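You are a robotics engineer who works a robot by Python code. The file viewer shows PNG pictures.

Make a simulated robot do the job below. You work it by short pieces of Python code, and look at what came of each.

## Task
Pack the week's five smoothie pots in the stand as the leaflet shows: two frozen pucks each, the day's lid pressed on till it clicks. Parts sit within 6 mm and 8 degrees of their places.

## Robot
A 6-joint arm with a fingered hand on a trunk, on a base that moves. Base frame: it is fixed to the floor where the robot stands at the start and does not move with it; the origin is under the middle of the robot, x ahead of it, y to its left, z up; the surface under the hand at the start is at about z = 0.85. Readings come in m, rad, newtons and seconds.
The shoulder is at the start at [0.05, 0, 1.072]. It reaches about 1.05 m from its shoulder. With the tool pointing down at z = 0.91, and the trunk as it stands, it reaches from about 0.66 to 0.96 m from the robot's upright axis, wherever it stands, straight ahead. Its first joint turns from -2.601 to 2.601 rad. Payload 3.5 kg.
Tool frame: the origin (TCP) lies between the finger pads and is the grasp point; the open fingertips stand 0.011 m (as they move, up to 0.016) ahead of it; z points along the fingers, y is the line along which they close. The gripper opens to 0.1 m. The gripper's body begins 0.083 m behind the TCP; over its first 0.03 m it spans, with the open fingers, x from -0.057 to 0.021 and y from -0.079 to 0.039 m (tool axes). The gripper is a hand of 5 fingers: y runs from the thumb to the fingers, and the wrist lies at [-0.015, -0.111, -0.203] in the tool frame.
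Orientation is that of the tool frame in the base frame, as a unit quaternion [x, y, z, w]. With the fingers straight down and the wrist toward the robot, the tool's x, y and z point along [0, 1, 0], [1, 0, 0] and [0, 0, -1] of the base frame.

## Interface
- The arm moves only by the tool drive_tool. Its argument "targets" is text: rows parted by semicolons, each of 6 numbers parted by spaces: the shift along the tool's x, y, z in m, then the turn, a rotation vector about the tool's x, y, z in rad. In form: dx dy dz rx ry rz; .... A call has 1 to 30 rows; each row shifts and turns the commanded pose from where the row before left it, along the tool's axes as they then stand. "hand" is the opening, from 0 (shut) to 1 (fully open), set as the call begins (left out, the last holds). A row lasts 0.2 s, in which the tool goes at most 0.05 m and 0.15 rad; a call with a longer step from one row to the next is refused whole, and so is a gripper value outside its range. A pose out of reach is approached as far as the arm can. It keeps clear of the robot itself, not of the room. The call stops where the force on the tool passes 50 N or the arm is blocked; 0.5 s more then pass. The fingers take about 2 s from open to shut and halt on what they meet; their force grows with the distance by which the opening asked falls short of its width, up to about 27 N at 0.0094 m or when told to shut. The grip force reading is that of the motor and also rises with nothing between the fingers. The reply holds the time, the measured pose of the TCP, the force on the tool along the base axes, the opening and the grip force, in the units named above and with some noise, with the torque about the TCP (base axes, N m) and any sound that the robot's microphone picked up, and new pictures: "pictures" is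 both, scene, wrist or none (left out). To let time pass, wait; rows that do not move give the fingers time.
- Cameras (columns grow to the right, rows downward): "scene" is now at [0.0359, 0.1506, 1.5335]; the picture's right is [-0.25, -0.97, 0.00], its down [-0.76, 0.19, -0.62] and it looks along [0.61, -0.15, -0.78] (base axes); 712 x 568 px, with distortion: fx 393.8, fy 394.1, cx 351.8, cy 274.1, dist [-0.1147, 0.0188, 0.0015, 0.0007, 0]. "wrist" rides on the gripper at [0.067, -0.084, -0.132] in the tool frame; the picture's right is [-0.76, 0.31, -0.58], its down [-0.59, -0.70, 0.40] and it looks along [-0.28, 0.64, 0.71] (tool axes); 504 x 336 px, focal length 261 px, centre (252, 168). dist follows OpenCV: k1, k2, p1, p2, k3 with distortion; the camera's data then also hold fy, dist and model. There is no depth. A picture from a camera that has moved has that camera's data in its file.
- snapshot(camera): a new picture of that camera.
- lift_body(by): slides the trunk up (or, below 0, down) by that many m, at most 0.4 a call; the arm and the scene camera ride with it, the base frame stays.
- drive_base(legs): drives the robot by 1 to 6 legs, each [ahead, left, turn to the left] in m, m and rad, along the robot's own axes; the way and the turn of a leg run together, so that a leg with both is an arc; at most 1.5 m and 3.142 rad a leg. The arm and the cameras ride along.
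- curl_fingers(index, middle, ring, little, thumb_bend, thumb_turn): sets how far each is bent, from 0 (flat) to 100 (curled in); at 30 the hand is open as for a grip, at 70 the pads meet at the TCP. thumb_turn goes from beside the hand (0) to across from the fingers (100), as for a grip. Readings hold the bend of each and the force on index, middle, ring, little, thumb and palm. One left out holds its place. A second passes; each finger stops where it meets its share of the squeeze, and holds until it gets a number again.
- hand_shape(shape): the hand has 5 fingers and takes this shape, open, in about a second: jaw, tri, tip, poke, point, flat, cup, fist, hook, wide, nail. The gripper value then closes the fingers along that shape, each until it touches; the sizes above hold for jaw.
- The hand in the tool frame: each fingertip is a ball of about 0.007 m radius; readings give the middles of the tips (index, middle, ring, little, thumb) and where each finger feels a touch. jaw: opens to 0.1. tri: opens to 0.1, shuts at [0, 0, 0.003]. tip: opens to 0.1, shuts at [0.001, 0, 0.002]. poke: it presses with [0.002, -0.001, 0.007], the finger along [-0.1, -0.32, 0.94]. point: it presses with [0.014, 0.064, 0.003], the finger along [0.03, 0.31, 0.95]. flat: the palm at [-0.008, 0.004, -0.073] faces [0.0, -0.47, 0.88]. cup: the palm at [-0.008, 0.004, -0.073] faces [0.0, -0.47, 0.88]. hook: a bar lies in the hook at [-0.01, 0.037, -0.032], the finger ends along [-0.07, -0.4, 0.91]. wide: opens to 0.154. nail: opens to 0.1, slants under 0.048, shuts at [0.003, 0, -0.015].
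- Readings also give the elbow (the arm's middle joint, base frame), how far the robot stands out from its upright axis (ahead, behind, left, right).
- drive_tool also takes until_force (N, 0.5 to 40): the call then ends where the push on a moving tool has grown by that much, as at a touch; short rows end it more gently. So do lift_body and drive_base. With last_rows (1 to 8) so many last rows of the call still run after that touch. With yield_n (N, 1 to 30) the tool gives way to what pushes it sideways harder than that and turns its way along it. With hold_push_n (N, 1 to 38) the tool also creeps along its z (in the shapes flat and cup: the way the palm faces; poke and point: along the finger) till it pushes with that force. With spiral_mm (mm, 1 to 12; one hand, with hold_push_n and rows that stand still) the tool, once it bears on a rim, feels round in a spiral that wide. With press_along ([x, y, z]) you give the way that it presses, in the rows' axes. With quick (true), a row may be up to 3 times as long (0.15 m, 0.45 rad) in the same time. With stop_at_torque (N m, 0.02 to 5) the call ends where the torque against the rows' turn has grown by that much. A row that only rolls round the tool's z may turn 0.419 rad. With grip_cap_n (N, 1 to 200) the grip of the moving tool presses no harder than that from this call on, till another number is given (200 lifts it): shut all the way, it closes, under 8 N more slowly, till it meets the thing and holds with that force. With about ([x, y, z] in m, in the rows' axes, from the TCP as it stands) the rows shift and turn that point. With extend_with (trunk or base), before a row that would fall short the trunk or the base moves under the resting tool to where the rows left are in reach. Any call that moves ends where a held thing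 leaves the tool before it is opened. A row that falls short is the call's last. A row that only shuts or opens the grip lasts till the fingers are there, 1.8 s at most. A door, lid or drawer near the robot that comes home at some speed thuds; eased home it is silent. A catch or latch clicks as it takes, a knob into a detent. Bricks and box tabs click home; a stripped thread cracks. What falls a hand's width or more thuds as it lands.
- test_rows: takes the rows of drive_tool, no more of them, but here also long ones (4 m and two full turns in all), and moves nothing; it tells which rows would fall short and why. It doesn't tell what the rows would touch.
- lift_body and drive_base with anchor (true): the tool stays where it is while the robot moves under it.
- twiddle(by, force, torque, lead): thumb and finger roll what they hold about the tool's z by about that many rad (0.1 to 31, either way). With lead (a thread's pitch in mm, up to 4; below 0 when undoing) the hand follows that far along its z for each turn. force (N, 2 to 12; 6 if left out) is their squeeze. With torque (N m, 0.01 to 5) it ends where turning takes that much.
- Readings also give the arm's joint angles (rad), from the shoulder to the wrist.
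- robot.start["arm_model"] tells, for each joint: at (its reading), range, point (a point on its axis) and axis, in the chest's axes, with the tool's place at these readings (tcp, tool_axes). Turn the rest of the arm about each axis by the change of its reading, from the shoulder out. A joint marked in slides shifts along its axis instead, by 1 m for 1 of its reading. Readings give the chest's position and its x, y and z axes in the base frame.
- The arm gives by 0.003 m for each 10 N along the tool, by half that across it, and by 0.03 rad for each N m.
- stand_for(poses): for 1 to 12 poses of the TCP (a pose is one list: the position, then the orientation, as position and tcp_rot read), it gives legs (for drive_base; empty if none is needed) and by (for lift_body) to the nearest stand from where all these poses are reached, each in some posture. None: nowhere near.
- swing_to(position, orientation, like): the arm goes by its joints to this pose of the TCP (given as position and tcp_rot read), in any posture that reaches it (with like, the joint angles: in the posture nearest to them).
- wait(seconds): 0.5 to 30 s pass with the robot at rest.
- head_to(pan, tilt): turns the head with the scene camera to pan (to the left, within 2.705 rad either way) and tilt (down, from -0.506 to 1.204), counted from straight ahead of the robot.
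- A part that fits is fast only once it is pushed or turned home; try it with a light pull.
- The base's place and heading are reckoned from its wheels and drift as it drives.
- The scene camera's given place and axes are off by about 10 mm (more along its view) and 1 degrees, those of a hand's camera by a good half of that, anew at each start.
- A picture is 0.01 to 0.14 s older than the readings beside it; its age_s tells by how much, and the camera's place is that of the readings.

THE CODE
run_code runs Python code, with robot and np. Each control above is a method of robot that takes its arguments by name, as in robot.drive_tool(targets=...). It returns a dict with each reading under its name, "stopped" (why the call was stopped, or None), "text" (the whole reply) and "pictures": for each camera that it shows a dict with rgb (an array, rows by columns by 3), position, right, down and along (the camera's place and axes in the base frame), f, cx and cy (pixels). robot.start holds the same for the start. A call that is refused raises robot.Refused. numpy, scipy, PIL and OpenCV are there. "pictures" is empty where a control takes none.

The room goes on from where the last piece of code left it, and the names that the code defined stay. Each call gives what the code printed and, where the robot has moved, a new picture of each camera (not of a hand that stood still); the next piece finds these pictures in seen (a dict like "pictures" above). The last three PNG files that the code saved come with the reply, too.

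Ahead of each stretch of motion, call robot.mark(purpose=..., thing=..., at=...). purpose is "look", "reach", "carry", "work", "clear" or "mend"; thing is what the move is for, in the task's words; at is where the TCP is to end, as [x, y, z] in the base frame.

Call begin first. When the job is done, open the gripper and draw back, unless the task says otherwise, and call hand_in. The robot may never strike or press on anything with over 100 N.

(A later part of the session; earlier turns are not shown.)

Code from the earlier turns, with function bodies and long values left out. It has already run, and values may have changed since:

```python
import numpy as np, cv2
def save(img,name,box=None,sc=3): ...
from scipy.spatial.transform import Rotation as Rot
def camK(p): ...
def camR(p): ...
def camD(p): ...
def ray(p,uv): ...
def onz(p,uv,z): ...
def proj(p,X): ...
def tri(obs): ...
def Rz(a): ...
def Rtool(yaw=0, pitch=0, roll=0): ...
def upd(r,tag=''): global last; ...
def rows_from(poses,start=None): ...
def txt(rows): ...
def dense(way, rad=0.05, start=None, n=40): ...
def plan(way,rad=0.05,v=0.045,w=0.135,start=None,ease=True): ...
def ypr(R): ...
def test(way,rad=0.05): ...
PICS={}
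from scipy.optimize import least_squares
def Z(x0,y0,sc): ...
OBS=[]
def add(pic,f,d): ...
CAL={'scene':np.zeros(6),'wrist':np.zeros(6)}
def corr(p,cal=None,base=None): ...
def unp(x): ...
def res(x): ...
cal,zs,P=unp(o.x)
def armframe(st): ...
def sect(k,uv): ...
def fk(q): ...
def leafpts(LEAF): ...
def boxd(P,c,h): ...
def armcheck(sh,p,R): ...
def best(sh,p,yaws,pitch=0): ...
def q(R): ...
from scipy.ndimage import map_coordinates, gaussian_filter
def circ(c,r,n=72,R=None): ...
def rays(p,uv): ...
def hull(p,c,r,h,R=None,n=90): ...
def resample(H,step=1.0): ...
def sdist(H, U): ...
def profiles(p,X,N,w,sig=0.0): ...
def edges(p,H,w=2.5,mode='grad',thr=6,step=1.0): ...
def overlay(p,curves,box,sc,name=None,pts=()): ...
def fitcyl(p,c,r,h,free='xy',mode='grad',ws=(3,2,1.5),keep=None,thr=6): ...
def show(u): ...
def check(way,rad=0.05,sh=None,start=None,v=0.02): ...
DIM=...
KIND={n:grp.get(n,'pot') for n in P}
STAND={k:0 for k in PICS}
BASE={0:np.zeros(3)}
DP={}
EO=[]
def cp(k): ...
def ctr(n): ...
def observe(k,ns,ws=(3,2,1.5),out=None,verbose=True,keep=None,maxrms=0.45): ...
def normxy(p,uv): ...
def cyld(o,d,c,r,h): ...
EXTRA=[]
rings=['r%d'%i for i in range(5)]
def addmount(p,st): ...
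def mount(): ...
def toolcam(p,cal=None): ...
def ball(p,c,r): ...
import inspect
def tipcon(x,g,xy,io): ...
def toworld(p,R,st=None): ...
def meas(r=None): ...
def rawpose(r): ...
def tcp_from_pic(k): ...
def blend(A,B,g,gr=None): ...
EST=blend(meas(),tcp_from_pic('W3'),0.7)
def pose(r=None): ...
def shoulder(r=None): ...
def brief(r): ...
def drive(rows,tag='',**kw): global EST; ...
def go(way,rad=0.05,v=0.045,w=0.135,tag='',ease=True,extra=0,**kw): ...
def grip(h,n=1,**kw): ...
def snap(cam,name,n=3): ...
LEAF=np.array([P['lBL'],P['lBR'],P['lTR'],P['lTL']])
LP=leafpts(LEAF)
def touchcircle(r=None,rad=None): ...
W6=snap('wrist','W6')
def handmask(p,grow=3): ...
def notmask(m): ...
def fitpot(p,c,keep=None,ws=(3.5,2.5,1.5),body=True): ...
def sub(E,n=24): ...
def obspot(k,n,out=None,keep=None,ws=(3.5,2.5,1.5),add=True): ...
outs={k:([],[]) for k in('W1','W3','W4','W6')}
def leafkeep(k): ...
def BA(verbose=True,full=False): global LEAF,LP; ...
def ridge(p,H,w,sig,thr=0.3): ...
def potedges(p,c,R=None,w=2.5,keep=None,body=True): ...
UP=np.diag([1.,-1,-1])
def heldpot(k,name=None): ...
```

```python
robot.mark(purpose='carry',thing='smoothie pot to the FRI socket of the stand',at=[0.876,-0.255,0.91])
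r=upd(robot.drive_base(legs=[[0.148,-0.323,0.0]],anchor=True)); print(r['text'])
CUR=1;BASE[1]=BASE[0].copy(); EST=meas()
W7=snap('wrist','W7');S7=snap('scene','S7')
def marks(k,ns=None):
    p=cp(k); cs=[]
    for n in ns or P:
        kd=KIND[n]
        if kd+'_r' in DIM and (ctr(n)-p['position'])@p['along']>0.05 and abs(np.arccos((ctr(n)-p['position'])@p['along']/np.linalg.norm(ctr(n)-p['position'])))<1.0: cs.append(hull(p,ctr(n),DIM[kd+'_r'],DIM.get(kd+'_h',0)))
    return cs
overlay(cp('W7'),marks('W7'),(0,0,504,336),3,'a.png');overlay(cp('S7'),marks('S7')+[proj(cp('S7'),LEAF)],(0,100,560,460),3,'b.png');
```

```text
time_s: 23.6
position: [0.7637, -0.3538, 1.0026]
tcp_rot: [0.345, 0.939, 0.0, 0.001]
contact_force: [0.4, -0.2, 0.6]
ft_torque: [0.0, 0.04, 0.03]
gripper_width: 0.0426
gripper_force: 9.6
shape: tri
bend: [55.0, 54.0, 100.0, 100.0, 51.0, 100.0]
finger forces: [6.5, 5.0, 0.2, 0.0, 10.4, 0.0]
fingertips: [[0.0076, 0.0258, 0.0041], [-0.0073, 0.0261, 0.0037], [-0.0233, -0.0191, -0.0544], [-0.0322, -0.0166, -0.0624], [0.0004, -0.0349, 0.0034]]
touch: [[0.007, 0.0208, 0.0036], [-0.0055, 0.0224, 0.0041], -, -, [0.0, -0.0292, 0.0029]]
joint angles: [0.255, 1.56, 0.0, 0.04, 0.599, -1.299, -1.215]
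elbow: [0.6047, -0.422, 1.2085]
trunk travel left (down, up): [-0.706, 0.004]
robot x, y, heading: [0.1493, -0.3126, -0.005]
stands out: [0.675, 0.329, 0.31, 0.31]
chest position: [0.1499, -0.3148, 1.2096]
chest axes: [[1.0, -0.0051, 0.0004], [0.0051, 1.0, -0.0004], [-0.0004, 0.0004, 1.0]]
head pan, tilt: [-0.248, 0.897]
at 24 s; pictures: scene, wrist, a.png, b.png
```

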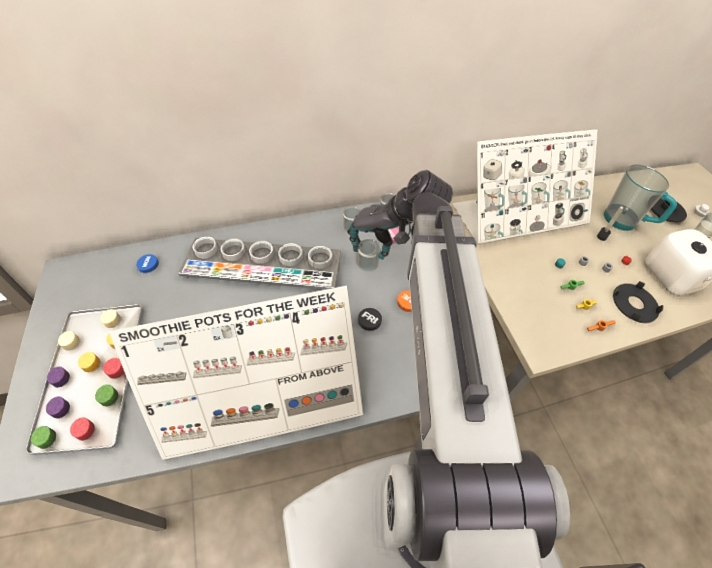

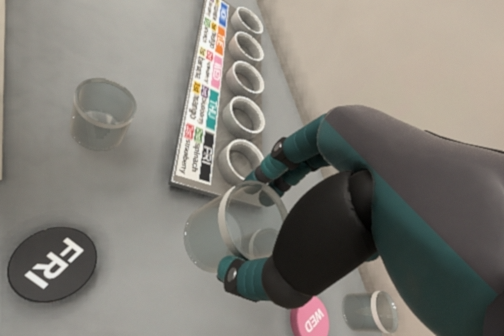

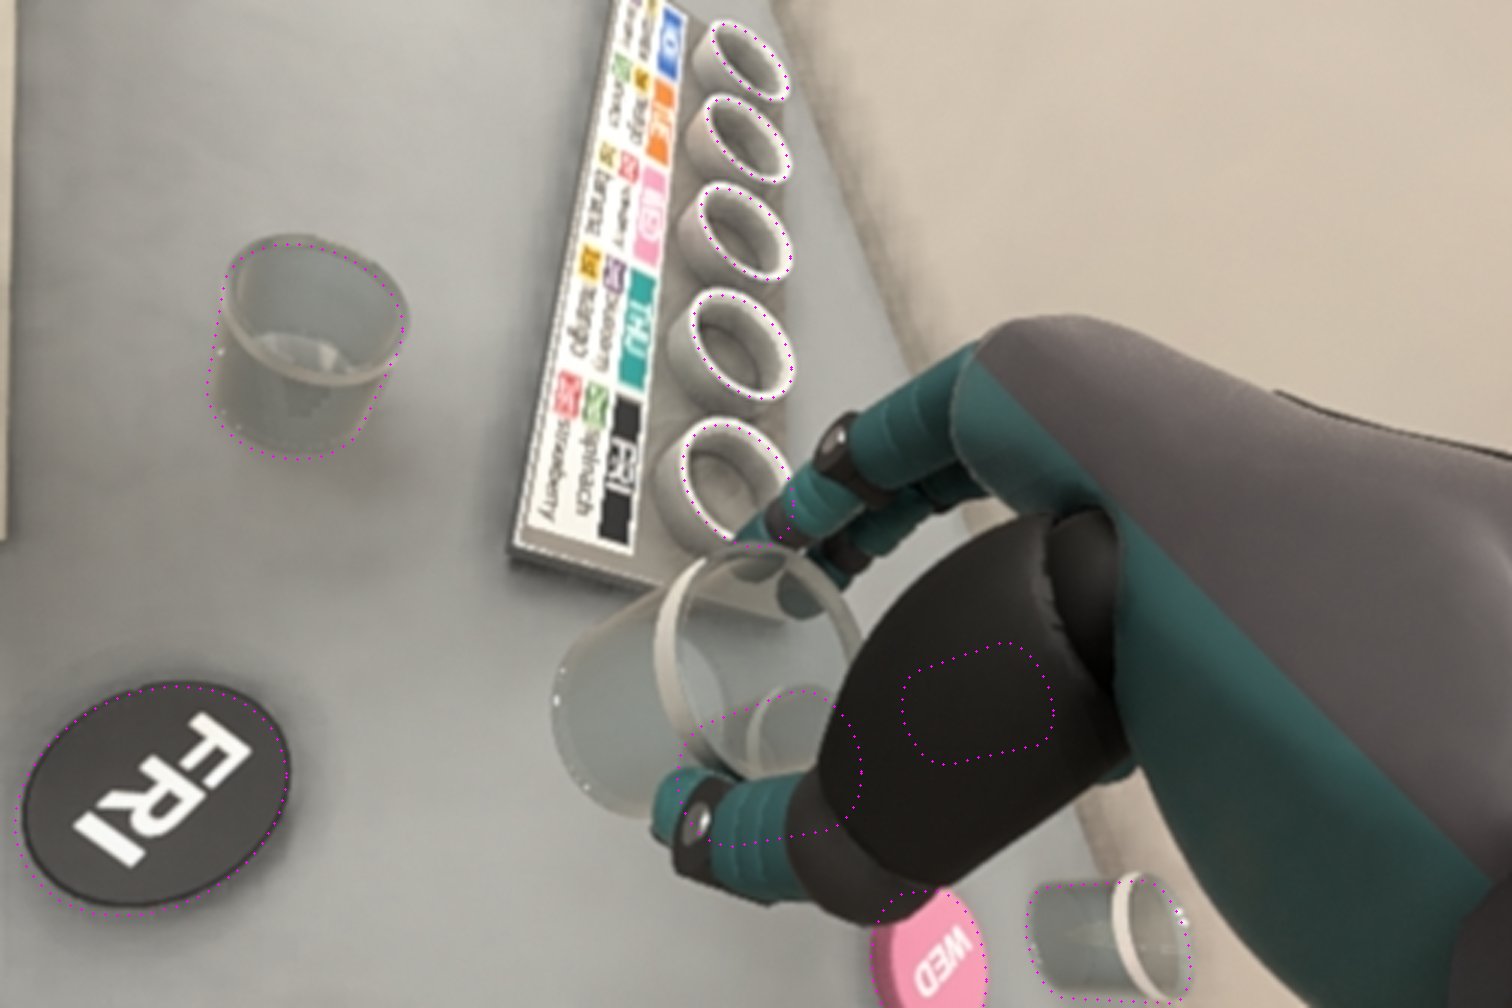

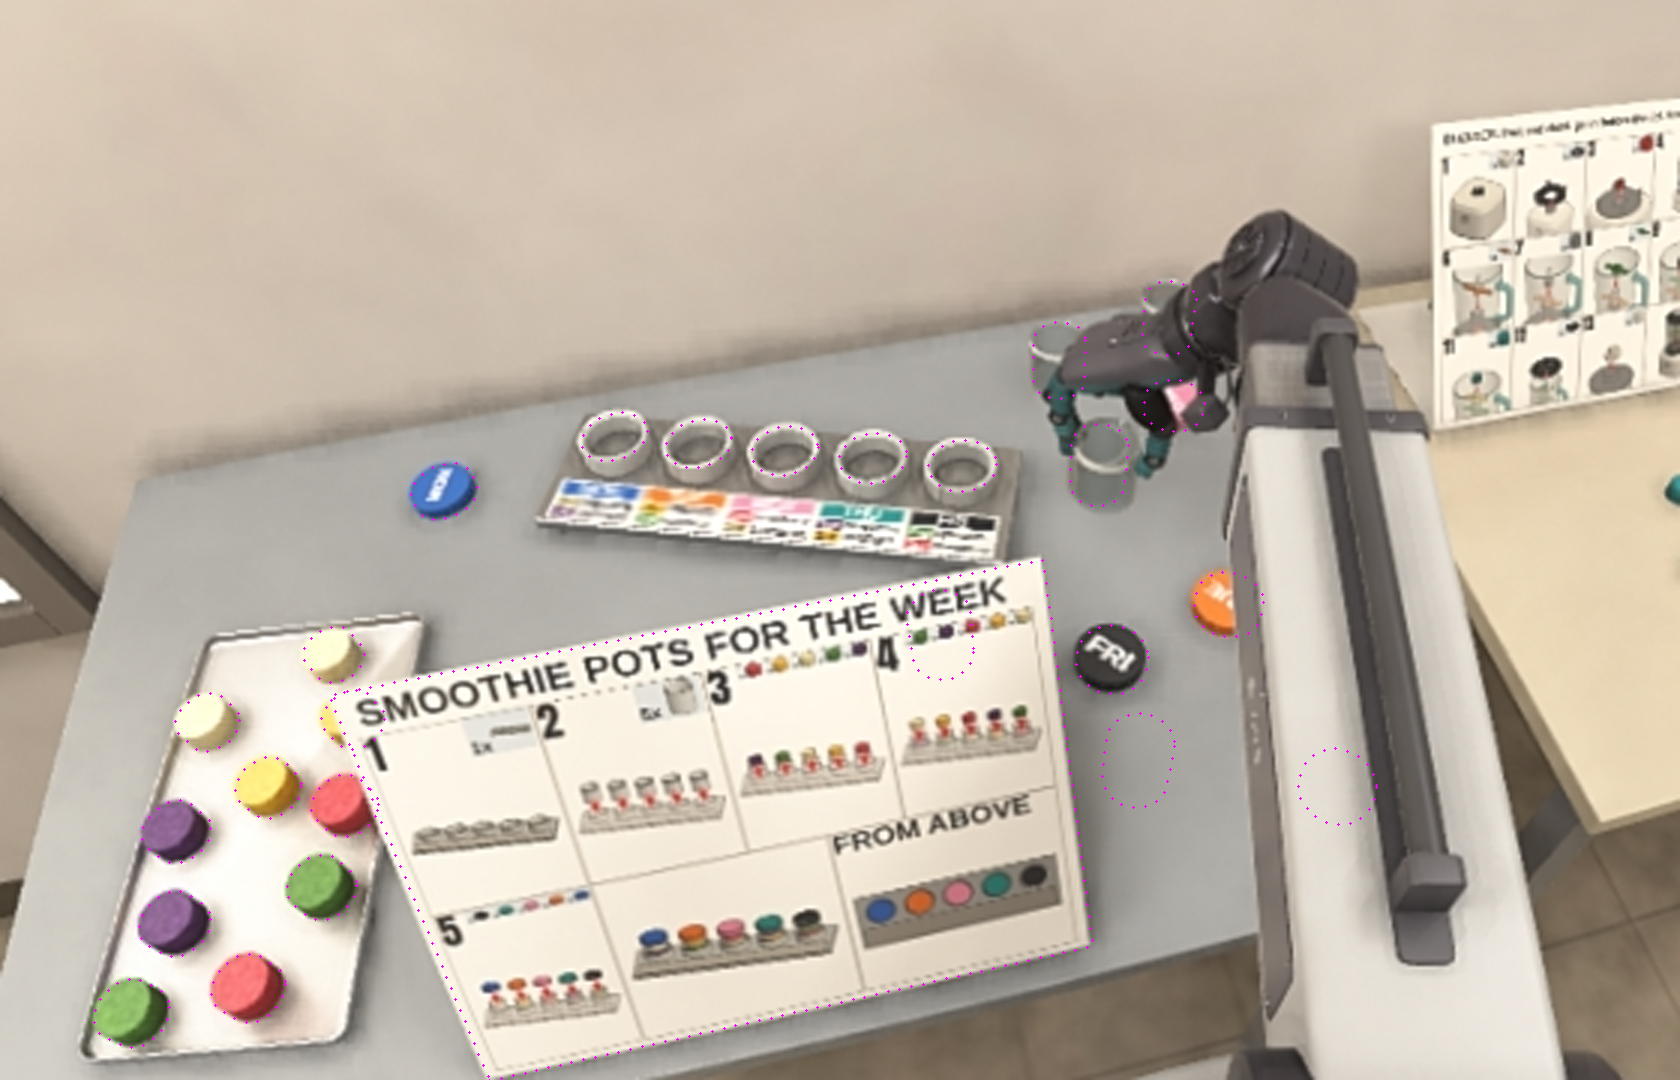

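```python
z=Z(0,100,3)
add('S7',z,dict(lTL=(327,693),lTR=(1042,560),lBR=(1088,944),lBL=(492,1079)))
observe('S7',rings+['MON','FRI','cream1','cream2','yel2','purple1','purple2','green1','green2','red2'],verbose=False)
observe('W7',rings+['FRI'],ws=(4,2.5,1.5),keep=notmask(handmask(W7)),maxrms=0.5);obspot('W7','pE');obspot('W7','pB')
o=BA(full=True); print(DP['W7'],DP['S7'])
hp=heldpot('W7','a.png'); print(tcp_from_pic('W7')[0],meas()[0],shoulder())
sh=shoulder();print('pE',best(sh,np.r_[P['pE'][:2],0.899],range(-180,180,5)),'pB',best(sh,np.r_[P['pB'][:2],0.899],range(-180,180,5)),[best(sh,np.r_[P['r%d'%i][:2],0.91],range(-180,180,5)) for i in range(5)])
save(W7['rgb'],'b.png',(205,80,285,200),12)
```

```text
W7 r0 d(mm) -0.0 1.5 n 77 rms 0.09 
W7 r1 d(mm) 0.3 1.6 n 84 rms 0.09 
W7 r2 d(mm) 0.4 1.8 n 93 rms 0.08 
W7 r3 d(mm) 0.7 1.9 n 105 rms 0.12 
W7 r4 d(mm) 0.8 2.1 n 79 rms 0.19 
W7 FRI d(mm) 1.1 1.5 n 260 rms 0.40 
W7 pE d(mm) [1.  1.4] 68 61 rms 0.33
W7 pB d(mm) [1.3 2.3] 83 30 rms 0.28
rms px 0.25 cal {'scene': array([ 0.0024,  0.0085, -0.0149,  0.0023,  0.0001, -0.0218]), 'wrist': array([-0.0017,  0.0003, -0.0035,  0.0038,  0.0067,  0.0017])} sd [0.0005 0.0005 0.0012 0.0012 0.0012 0.0014]
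tab 0.8466±1.2 lid_z 0.8594±1.2 lid_r 0.0292±0.1 lid_h 0.0124±0.3 puck_z 0.8736±1.4 puck_r 0.0212±0.1 puck_h 0.0215±0.3 ring_z 0.8835±1.1 ring_r 0.0304±0.1 pot_z 0.9018±1.2 pot_r 0.0253±0.1 pot_h 0.0552±0.5 lT 1.1122±1.2 lB 0.8514±1.7 t2BL 0.8058±6.4 potS_z 0.9118±35.4 potS_r 0.0262±50.0 potS_h 0.0500±50.0 band_z 0.8992±1.1 band_r 0.0254±0.2 bandS_z 0.9093±35.4 bandS_r 0.0254±0.3
base {0: array([0., 0., 0.]), 1: array([-0.0011, -0.0003, -0.0018])}
FRI(0.6649,-0.3409) MON(0.9812,0.2217) THU(0.5139,-0.4802) TUE(0.6956,-0.4524) WED(0.9331,-0.4763) cream1(0.8042,0.2979) cream2(0.7598,0.3983) green1(0.5939,0.2810) green2(0.5228,0.4132) lBL(0.4338,0.1541) lBR(0.4382,-0.2655) lTL(0.5840,0.1560) lTR(0.5870,-0.2634) pA(0.9976,-0.3761) pB(1.0345,-0.5001) pC(0.5605,-0.3315) pD(0.8559,-0.3786) pE(0.7059,-0.2067) purple1(0.6630,0.4057) purple2(0.5859,0.3924) r0(0.9837,0.0526) r1(0.9563,-0.0248) r2(0.9292,-0.1020) r3(0.9020,-0.1795) r4(0.8747,-0.2568) red1(0.6590,0.2706) red2(0.5261,0.3272) t2BL(1.1040,-0.6936) tFL(0.4079,0.5339) tFR(0.4232,-0.5615) yel1(0.7366,0.2729) yel2(0.6877,0.3354)
[ 0.0003 -0.0001 -0.      0.0002 -0.0005 -0.0002] [-0.0003  0.0001  0.0002 -0.0001  0.0001  0.0002]
held pot: rim [ 0.2 -3.6 -6. ] bottom [ 2.1 -2.6 49.1] tilt deg [-1.   1.9] touch [-2.4 -3.4 25.9] 103 50 rms 0.39
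[ 0.7621 -0.3563  1.0024] [ 0.762  -0.3555  1.0026] [ 0.1994 -0.3167  1.2099]
pE (17, 90) pB (127, 35) [(8, 65), (10, 90), (12, 115), (12, 135), (39, 90)]
at 24 s; pictures: a.png, b.png
```

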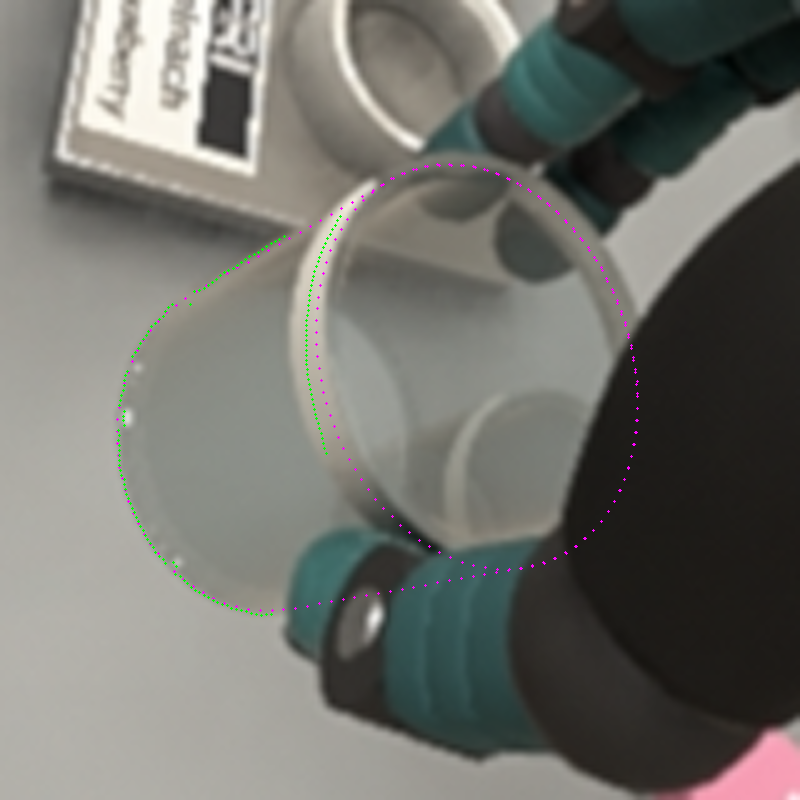

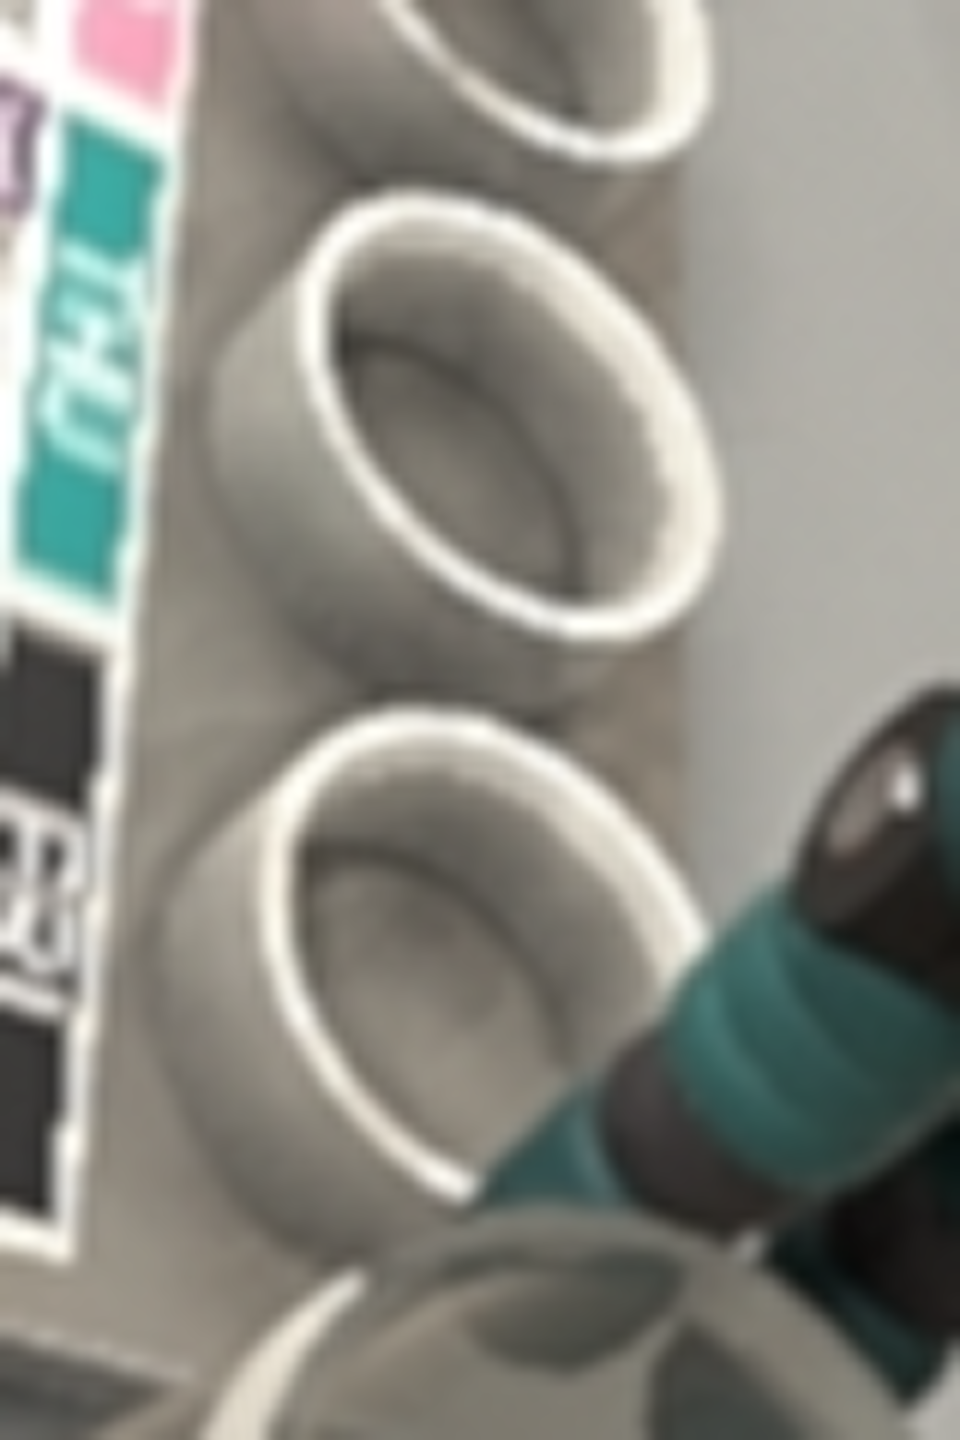

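```python
EST=blend(meas(),tcp_from_pic('W7'),0.7)
def heldpot(k,name=None):
    p=toolcam(PICS[k]); st=PICS[k]['state']; ft=np.array(st['fingertips']); keep=notmask(handmask(p))
    tc=np.array([(ft[0,0]+ft[1,0])/4+ft[4,0]/2,((ft[0,1]+ft[1,1])/2+ft[4,1])/2+0.0011])
    x=np.r_[tc[:2],-0.005,0,0]; RR=lambda x:Rot.from_rotvec([x[3],x[4],0]).as_matrix()@UP
    for w in(5,3,2):
        E,F=potedges(p,x[:3],RR(x),w,keep)
        def f(x):
            R=RR(x); ct=x[:3]+R[:,2]*(0.004-x[2])/R[2,2]
            return np.r_[sdist(hull(p,x[:3],DIM['pot_r'],DIM['pot_h'],R),E)*.5,sdist(hull(p,x[:3]-R[:,2]*.0025,DIM['band_r'],0,R),F)*.5,(ct[:2]-tc[:2])/[.001,.0005]]
        o=least_squares(f,x,loss='soft_l1',f_scale=.4,x_scale=[.001]*3+[.02]*2); x=o.x
    R=RR(x); bot=x[:3]-R[:,2]*DIM['pot_h']
    print('held pot: rim',np.round(x[:3]*1e3,1),'bottom',np.round(bot*1e3,1),'tilt deg',np.round(np.degrees(x[3:]),1),'tips',np.round(tc*1e3,1),len(E),len(F),'rms %.2f'%(np.median(np.abs(o.fun))*3))
    if name: overlay(p,[hull(p,x[:3],DIM['pot_r'],DIM['pot_h'],R),hull(p,x[:3],DIM['band_r'],0,R)],(160,150,320,310),5,name,[E,F])
    return x[:3],R,bot,hull(p,x[:3],DIM['pot_r'],DIM['pot_h'],R)
for k in('W5','W6','W7'): hp=heldpot(k)
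R=Rtool(80); tgt=np.r_[P['r4'][:2],DIM['ring_z']+0.010]-R@hp[2]
way=[(tgt+[-0.008,-0.008,0.045],Rtool(77)),(tgt,R)]
check(way+[(tgt-[0,0,0.036],R)],0.03)
r=go(way,0.03,v=0.035)
W8=snap('wrist','W8')
hp=heldpot('W8')
overlay(cp('W8'),marks('W8',rings)+[hp[3]],(100,0,400,336),4,'a.png');
```

```text
held pot: rim [ 1.  -5.1 -7. ] bottom [ 1.  -4.4 48.2] tilt deg [-0.7  0. ] tips [-0.1 -4.8] 100 61 rms 0.37
held pot: rim [ 1.1 -3.7 -6.4] bottom [ 0.1 -2.8 48.8] tilt deg [-1. -1.] tips [ 0.5 -3.3] 96 57 rms 0.28
held pot: rim [ 0.6 -3.9 -6.8] bottom [ 2.3 -2.9 48.4] tilt deg [-1.   1.8] tips [ 0.3 -3.4] 104 51 rms 0.38
clear arm 38 (end 38) hand 111 mm; ext 0.055..0.203; q6 max 1.46; el -0.15..-0.01
t 26.1 EST [ 0.877  -0.2543  0.9418] [80.1 -0.  -0. ] F [0.6, 0.2, -0.6] w 0.041 gF 9.9 ff [5.9, 5.0, 0.0, 0.1, 10.3, 0.1] cz 1.2096 stop None {'touch': [[0.0079, 0.0217, 0.0036], [-0.0059, 0.0217, 0.0042], None, None, [0.0009, -0.0289, 0.0031]], 'err': ([-1.2, -0.2, -0.1], [-0.12, -0.1, 0.14])}
held pot: rim [ 1.2 -3.  -5. ] bottom [ 2.9 -3.8 50.1] tilt deg [0.8 1.7] tips [ 1.2 -3. ] 78 49 rms 0.49
at 26 s; pictures: scene, wrist, a.png
```

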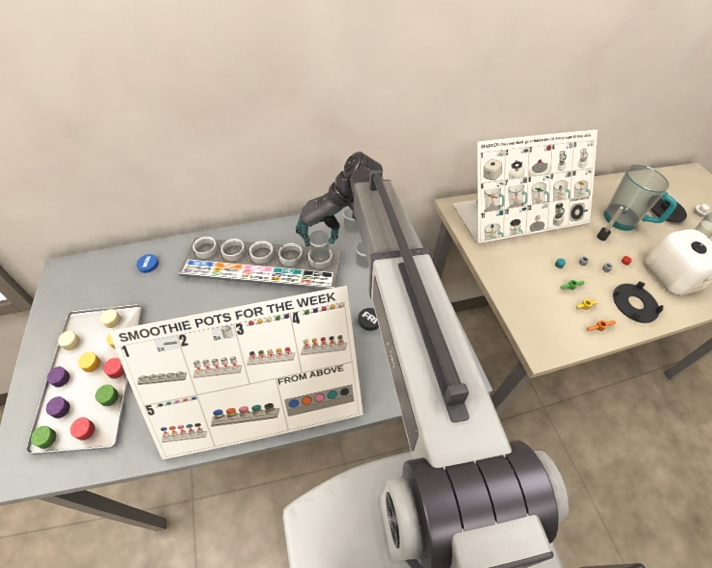

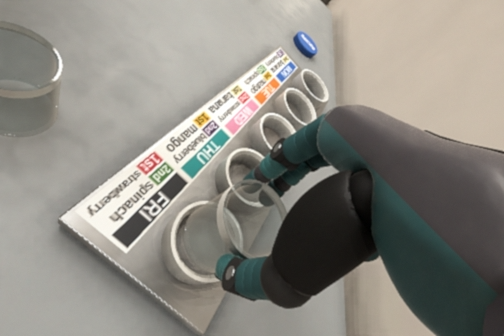

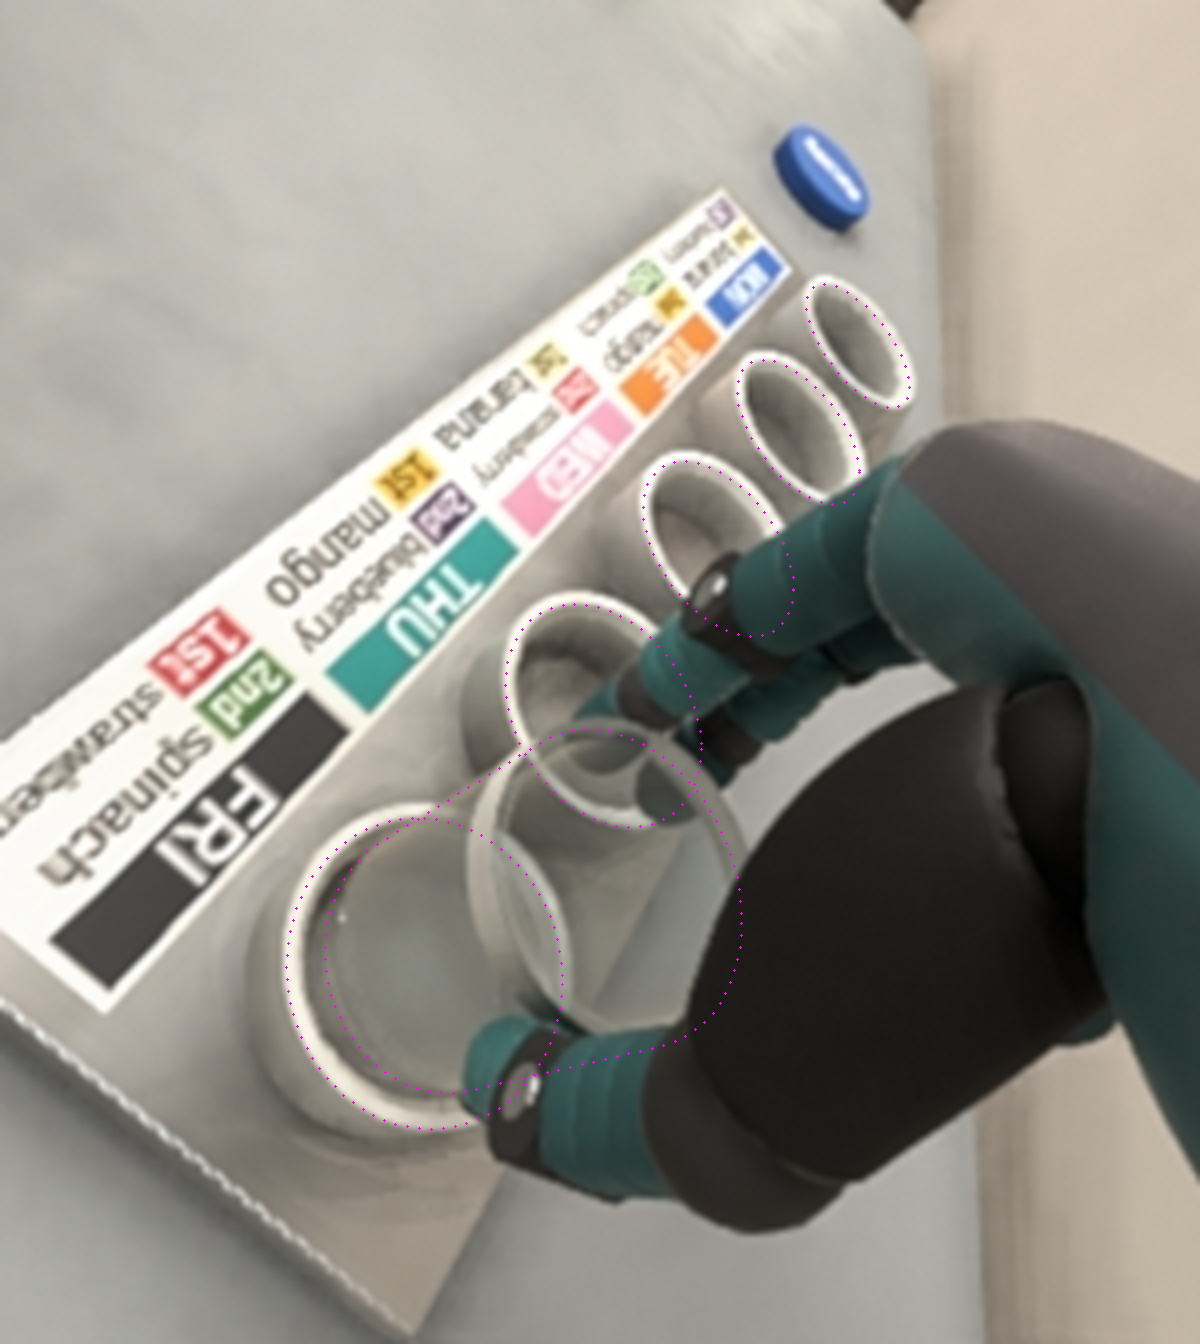

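```python
def fitring(p,c,keep=None,ws=(4,2.5,1.5)):
    c=np.array(c,float); L=np.linalg.norm(p['position']-c); sig=max(0.6,0.4*0.003*p['f']/L)
    for w in ws:
        E=ridge(p,hull(p,c,DIM['ring_r'],0),w,sig,3.0)
        if keep is not None and len(E): E=E[keep(E)]
        if len(E)<12: return c,E,9
        o=least_squares(lambda x:sdist(hull(p,[*x,c[2]],DIM['ring_r'],0),E),c[:2],loss='cauchy',f_scale=.4,x_scale=.001); c[:2]=o.x
    return c,E[np.abs(o.fun)<0.9],np.median(np.abs(o.fun))*1.48
def inview(p,c,m=0):
    d=np.array(c)-p['position']
    if d@p['along']/np.linalg.norm(d)<0.6: return False
    u=proj(p,c)[0]; h,w=p['rgb'].shape[:2]; return -m<u[0]<w+m and -m<u[1]<h+m
def obsring(k,ns,keep=None,out=None,ws=(4,2.5,1.5),verbose=True):
    p=cp(k)
    for n in ns:
        c0=np.r_[P[n][:2],DIM['ring_z']]
        if not inview(p,c0): continue
        c,E,rms=fitring(p,c0,keep,ws); ok=rms<0.45 and len(E)>25
        if verbose: print(k,n,'d(mm)',np.round((c-c0)[:2]*1e3,1),len(E),'rms %.2f'%rms,'' if ok else 'SKIP')
        if ok:
            EO[:]=[e for e in EO if (e[0],e[1],e[2])!=(k,n,'ring')]; EO.append((k,n,'ring',sub(E,24)))
            if out is not None: out[1].append(E)
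def polymask(H,shape=(336,504),grow=2):
    m=np.zeros(shape,np.uint8); cv2.fillPoly(m,[np.round(H).astype(np.int32)],1); return cv2.dilate(m,np.ones((2*grow+1,)*2,np.uint8))>0
def locate(k):
    # pose of this one picture against the known map; returns TCP pose
    es=[e for e in EO if e[0]==k]; p0=corr(PICS[k],None,BASE[STAND[k]])
    def cam(x):
        p=dict(p0); p['position']=p0['position']+x[:3]; p['right'],p['down'],p['along']=camR(p0)@Rot.from_rotvec(x[3:]).as_matrix().T; return p
    def f(x):
        p=cam(x); r=[sdist(hull(p,np.r_[P[e[1]][:2],DIM[e[2]+'_z']],DIM[e[2]+'_r'],DIM.get(e[2]+'_h',0),n=60),e[3])/(0.5 if e[2] in('ring','lid','puck') else 1.0) for e in es]
        return np.concatenate(r+[x/([.0008]*3+[.001]*3)])
    o=least_squares(f,np.zeros(6),x_scale=.001,loss='soft_l1',f_scale=1.5); DP[k]=o.x
    print('locate',k,np.round(o.x*1e3,1),'n',len(es)); return tcp_from_pic(k)
out=([],[]); obsring('W8',rings,notmask(handmask(W8)|polymask(hp[3])),out); observe('W8',['MON'])
o=BA(); print(DP['W8']); T=tcp_from_pic('W8'); print(T[0],ypr(T[1]),EST[0])
hp=heldpot('W8'); print('bottom-ring',(T[0]+T[1]@hp[2]-P['r4'])*1e3)
p=cp('W8'); c=P['r4']
overlay(p,marks('W8',rings)+[hp[3],hull(p,c-[0,0,0.025],0.0318,0),hull(p,P['r3']-[0,0,0.025],0.027,0)],(150,130,300,300),7,'a.png',out[1]);
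```

```text
W8 r0 d(mm) [0.6 3.6] 86 rms 0.11 
W8 r1 d(mm) [0.6 3.2] 82 rms 0.09 
W8 r2 d(mm) [0.2 2.9] 70 rms 0.12 
W8 r3 d(mm) [0.2 2.6] 64 rms 0.13 
W8 r4 d(mm) [0.3 1.6] 117 rms 0.21 
W8 MON d(mm) -0.4 5.0 n 70 rms 0.13 
rms px 0.24 cal {'scene': array([ 0.0023,  0.0087, -0.0154,  0.0026,  0.0002, -0.0222]), 'wrist': array([-0.0019,  0.0003, -0.0041,  0.0036,  0.0073,  0.0015])} sd [0.0005 0.0005 0.0011 0.0011 0.0011 0.0013]
tab 0.8473±1.2 lid_z 0.8602±1.1 lid_r 0.0291±0.1 lid_h 0.0125±0.3 puck_z 0.8741±1.4 puck_r 0.0212±0.1 puck_h 0.0215±0.3 ring_z 0.8840±1.0 ring_r 0.0304±0.1 pot_z 0.9023±1.1 pot_r 0.0253±0.1 pot_h 0.0552±0.5 lT 1.1127±1.2 lB 0.8520±1.6 t2BL 0.8063±6.4 potS_z 0.9117±35.4 potS_r 0.0262±50.0 potS_h 0.0500±50.0 band_z 0.8997±1.1 band_r 0.0254±0.2 bandS_z 0.9092±35.4 bandS_r 0.0254±0.3
base {0: array([0., 0., 0.]), 1: array([-0.0011,  0.    , -0.0025])}
[-0.     -0.0005 -0.0009 -0.0002 -0.0001 -0.0007]
[ 0.8764 -0.2547  0.9412] [80.0896 -0.0107 -0.0959] [ 0.877  -0.2543  0.9418]
held pot: rim [ 1.3 -3.1 -4.8] bottom [ 2.9 -4.3 50.3] tilt deg [1.2 1.6] tips [ 1.2 -3. ] 82 49 rms 0.66
bottom-ring [-1.3233 -1.6465  6.8447]
at 26 s; pictures: a.png
```

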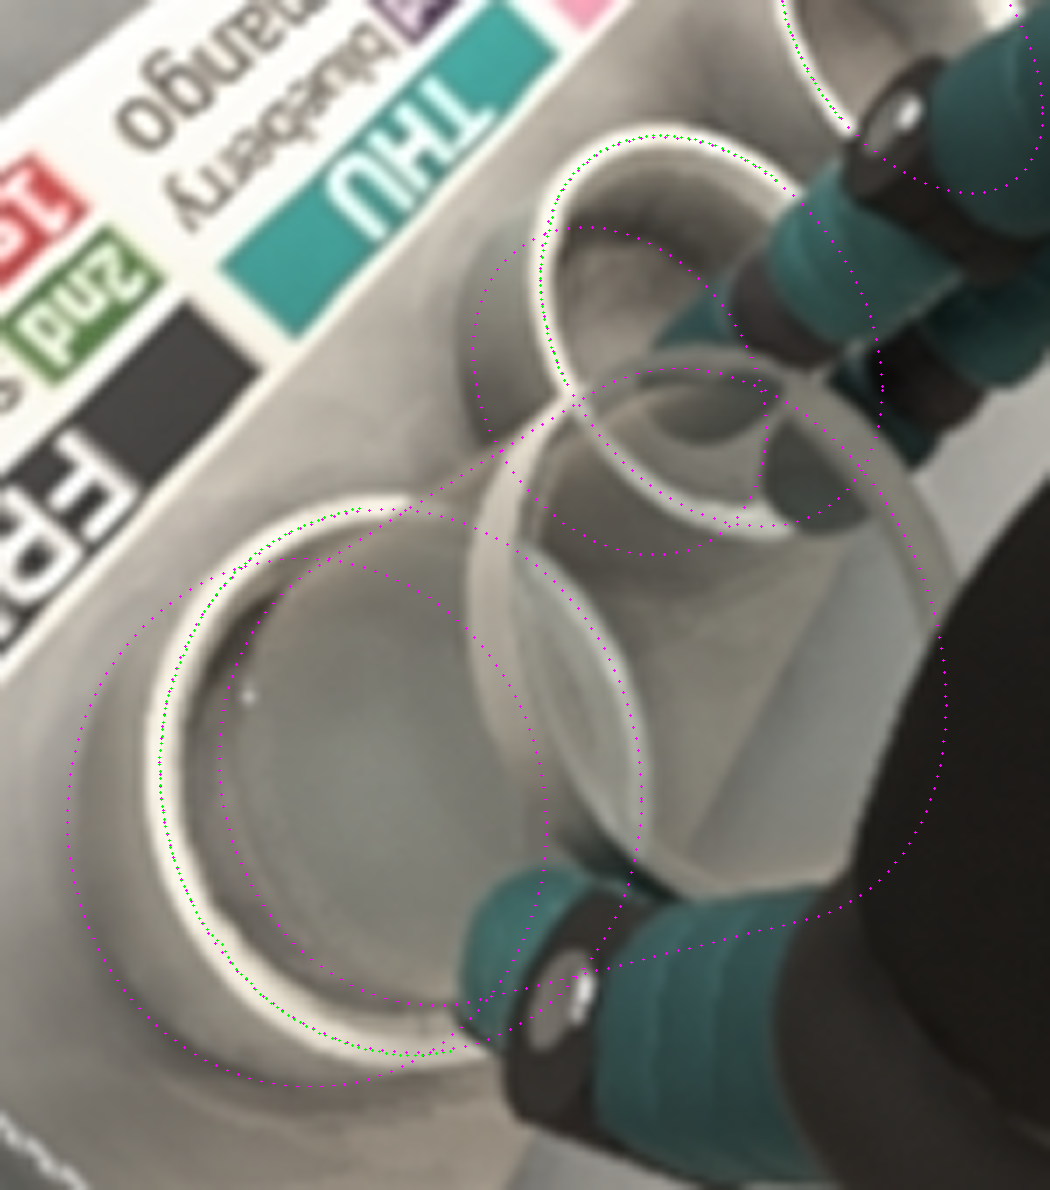

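```python
EST=blend(EST,T,0.8)
R=Rtool(80); off=np.array([0.0015,-0.003,0.0495]); FLOOR=DIM['ring_z']-0.025
tgt=np.r_[P['r4'][:2],FLOOR]-R@off
r=go([(tgt+[0,0,0.026],R),(tgt-[0,0,0.003],R)],0.003,v=0.005,ease=False,until_force=3); print(tgt, r['text'])
W9=snap('wrist','W9'); hp=heldpot('W9')
overlay(cp('W9'),marks('W9',rings)+[hp[3]],(150,130,330,320),6,'a.png');
```

```text
t 28.3 EST [ 0.8751 -0.2523  0.9117] [80.1 -0.1 -0. ] F [-1.1, 0.1, 1.7] w 0.0416 gF 10.4 ff [6.0, 5.3, 0.0, 0.0, 12.0, 0.0] cz 1.2096 stop stopped in row 8: the force on the tool changed by as much as was asked; the commanded pose now lies on the row's line, as far along as the tool got {'touch': [[0.0077, 0.0207, 0.0037], [-0.0073, 0.0211, 0.004], None, None, [-0.0002, -0.0289, 0.003]], 'stopped in row 8': "the force on the tool changed by as much as was asked; the commanded pose now lies on the row's line, as far along as the tool got", 'err': ([-1.1, 1.8, 6.2], [-0.11, 0.01, 0.1])}
[ 0.8762 -0.2541  0.9085] time_s: 28.3
position: [0.8768, -0.2501, 0.9117]
tcp_rot: [0.085, 0.996, -0.001, 0.0]
contact_force: [-1.1, 0.1, 1.7]
ft_torque: [-0.02, 0.03, 0.01]
gripper_width: 0.0416
gripper_force: 10.4
shape: tri
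bend: [54.0, 55.0, 100.0, 100.0, 51.0, 100.0]
finger forces: [6.0, 5.3, 0.0, 0.0, 12.0, 0.0]
fingertips: [[0.0087, 0.0256, 0.0043], [-0.0086, 0.0257, 0.0036], [-0.0233, -0.0191, -0.0544], [-0.0322, -0.0166, -0.0624], [0.0008, -0.0342, 0.0033]]
touch: [[0.0077, 0.0207, 0.0037], [-0.0073, 0.0211, 0.004], -, -, [-0.0002, -0.0289, 0.003]]
joint angles: [0.068, 1.429, 0.0, 0.202, 0.653, -1.4, -1.578]
elbow: [0.7777, -0.3541, 1.1262]
joints allow a turn about the tool's z of: [3.84, -1.222]
trunk travel left (down, up): [-0.706, 0.004]
robot x, y, heading: [0.1492, -0.3125, -0.005]
stands out: [0.792, 0.329, 0.31, 0.31]
chest position: [0.1496, -0.3146, 1.2096]
chest axes: [[1.0, -0.0051, 0.0006], [0.0051, 1.0, -0.0006], [-0.0006, 0.0006, 1.0]]
head pan, tilt: [-0.248, 0.897]
stopped in row 8: the force on the tool changed by as much as was asked; the commanded pose now lies on the row's line, as far along as the tool got
held pot: rim [ 1.4 -3.8 -8. ] bottom [ 0.6 -0.9 47.1] tilt deg [-3.  -0.8] tips [ 0.4 -3.2] 85 53 rms 0.36
at 28 s; pictures: scene, wrist, a.png
```

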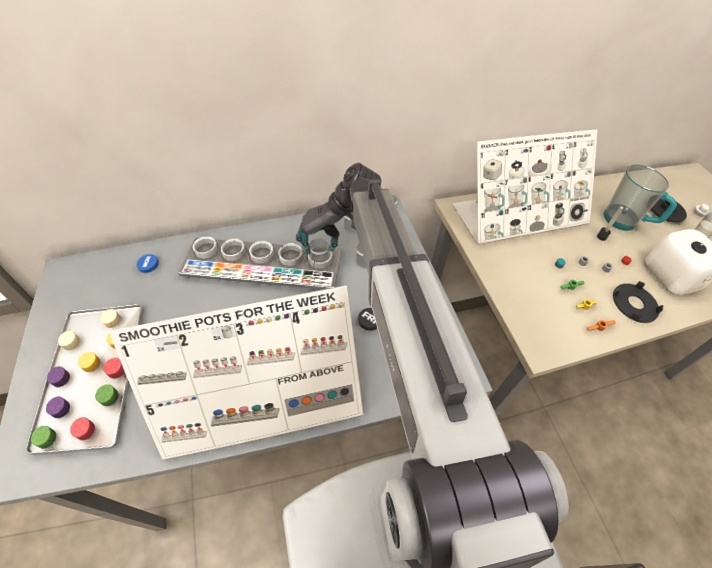

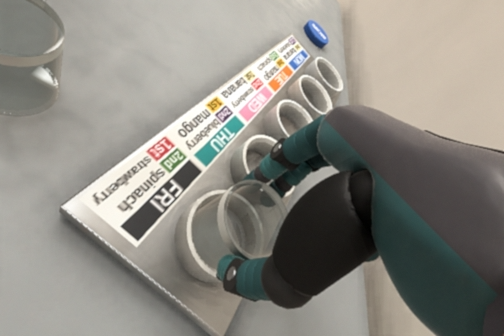

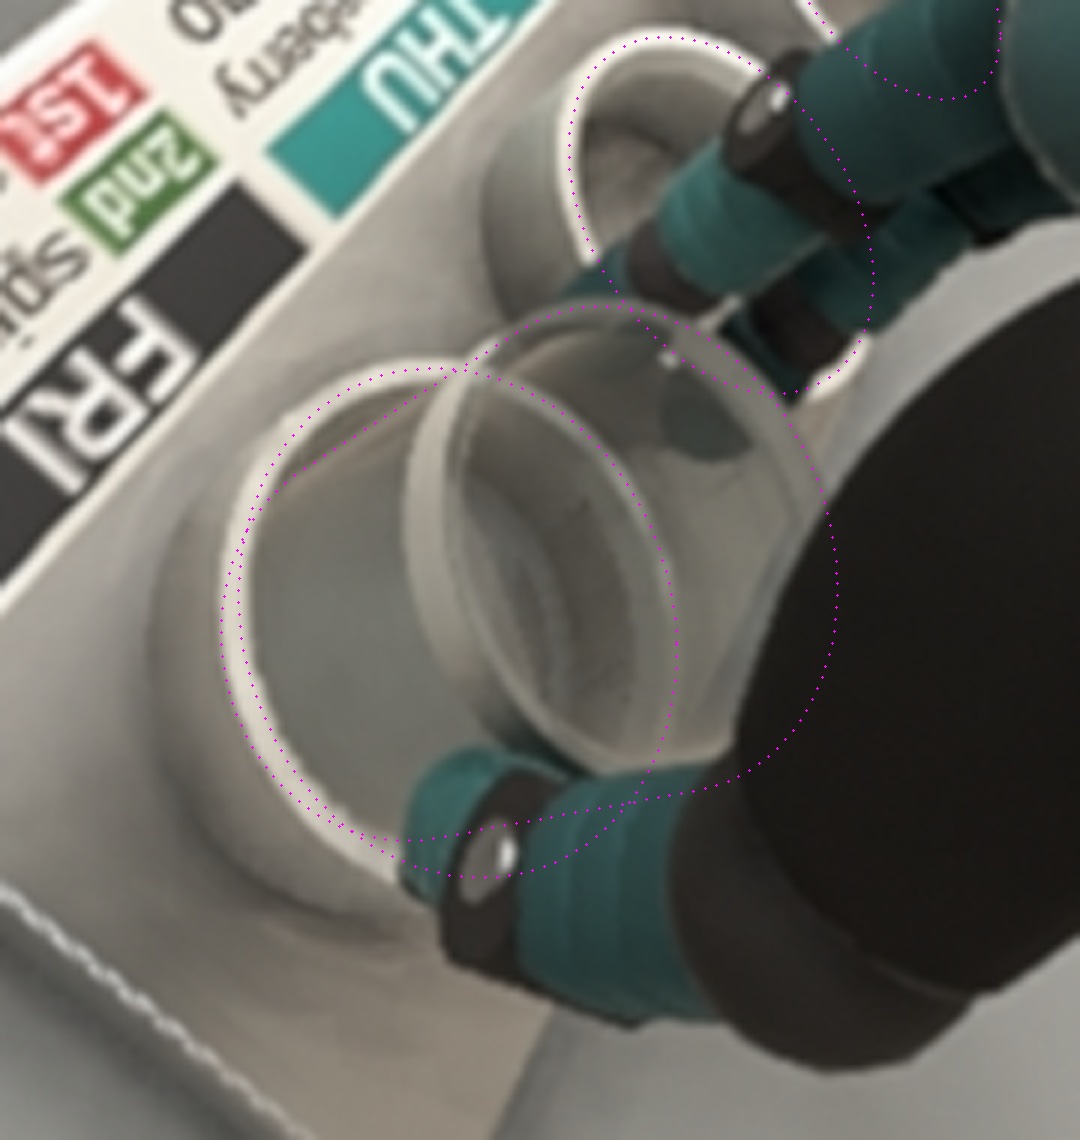

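```python
obsring('W9',rings[:4],notmask(handmask(W9)|polymask(hp[3])),verbose=False); observe('W9',['MON'],verbose=False)
T=locate('W9'); print(T[0],ypr(T[1]),'rim',T[0]+T[1]@hp[0]); EST=blend(EST,T,0.75)
GOFF=np.array([0.0005,-0.004,0])
def gpose(n,yaw,z,off=GOFF):
    R=Rtool(yaw); return np.r_[P[n][:2],z]-R@off,R
g,R=gpose('pE',90,0.901)
way=[(EST[0]+[0,0,0.055],EST[1]),(g+[0,0,0.055],R),(g,R)]
check(way,0.028)
robot.mark(purpose='clear',thing='the pot in the FRI socket',at=way[0][0].tolist())
r=grip(0.68)
robot.mark(purpose='reach',thing='the smoothie pot behind the leaflet',at=g.tolist())
r=go(way,0.028,v=0.03,hand=0.74)
W10=snap('wrist','W10');S10=snap('scene','S10')
out=([],[]);c=obspot('W10','pE',out,add=False); print('pot in tool',tcp_from_pic('W10')[1].T@(c-tcp_from_pic('W10')[0]))
overlay(cp('W10'),marks('W10',rings)+out[0],(0,0,504,336),3,'a.png',out[1]); overlay(cp('S10'),[proj(cp('S10'),LEAF)],(160,150,440,350),5,'b.png');
```

```text
locate W9 [ 0.2  0.1  0.1  0.5 -0.3  0.2] n 5
[ 0.8761 -0.2544  0.9124] [80.0855 -0.1132 -0.0131] rim [ 0.874  -0.2579  0.9204]
clear arm 14 (end 14) hand 37 mm; ext 0.048..0.199; q6 max 1.49; el -0.20..-0.06
t 29.8 EST [ 0.8758 -0.2534  0.912 ] [80.1 -0.1 -0. ] F [-0.4, -0.8, -0.5] w 0.0697 gF 0.1 ff [0.1, 0.0, 0.0, 0.1, 0.1, 0.0] cz 1.2096 stop None {'mean force': [-0.76, -0.27, 0.36], 'err': ([-0.2, 1.6, -0.9], [-0.0, 0.0, 0.01])}
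   tips [0.0088, 0.0408, 0.0044] [-0.0096, 0.041, 0.0041] [-0.0001, -0.0415, 0.0028]
t 32.4 EST [ 0.7063 -0.2029  0.9009] [89.8  0.  -0. ] F [0.7, 0.3, 0.8] w 0.0744 gF 0.0 ff [0.0, 0.0, 0.0, 0.1, 0.0, 0.0] cz 1.2096 stop None {'err': ([1.2, -0.8, -0.3], [0.11, -0.11, -0.6])}
W10 pE d(mm) [-0.8 -0.5] 83 50 rms 0.45
pot in tool [ 0.0022 -0.0038 -0.0005]
at 32 s; pictures: scene, wrist, a.png, b.png
```

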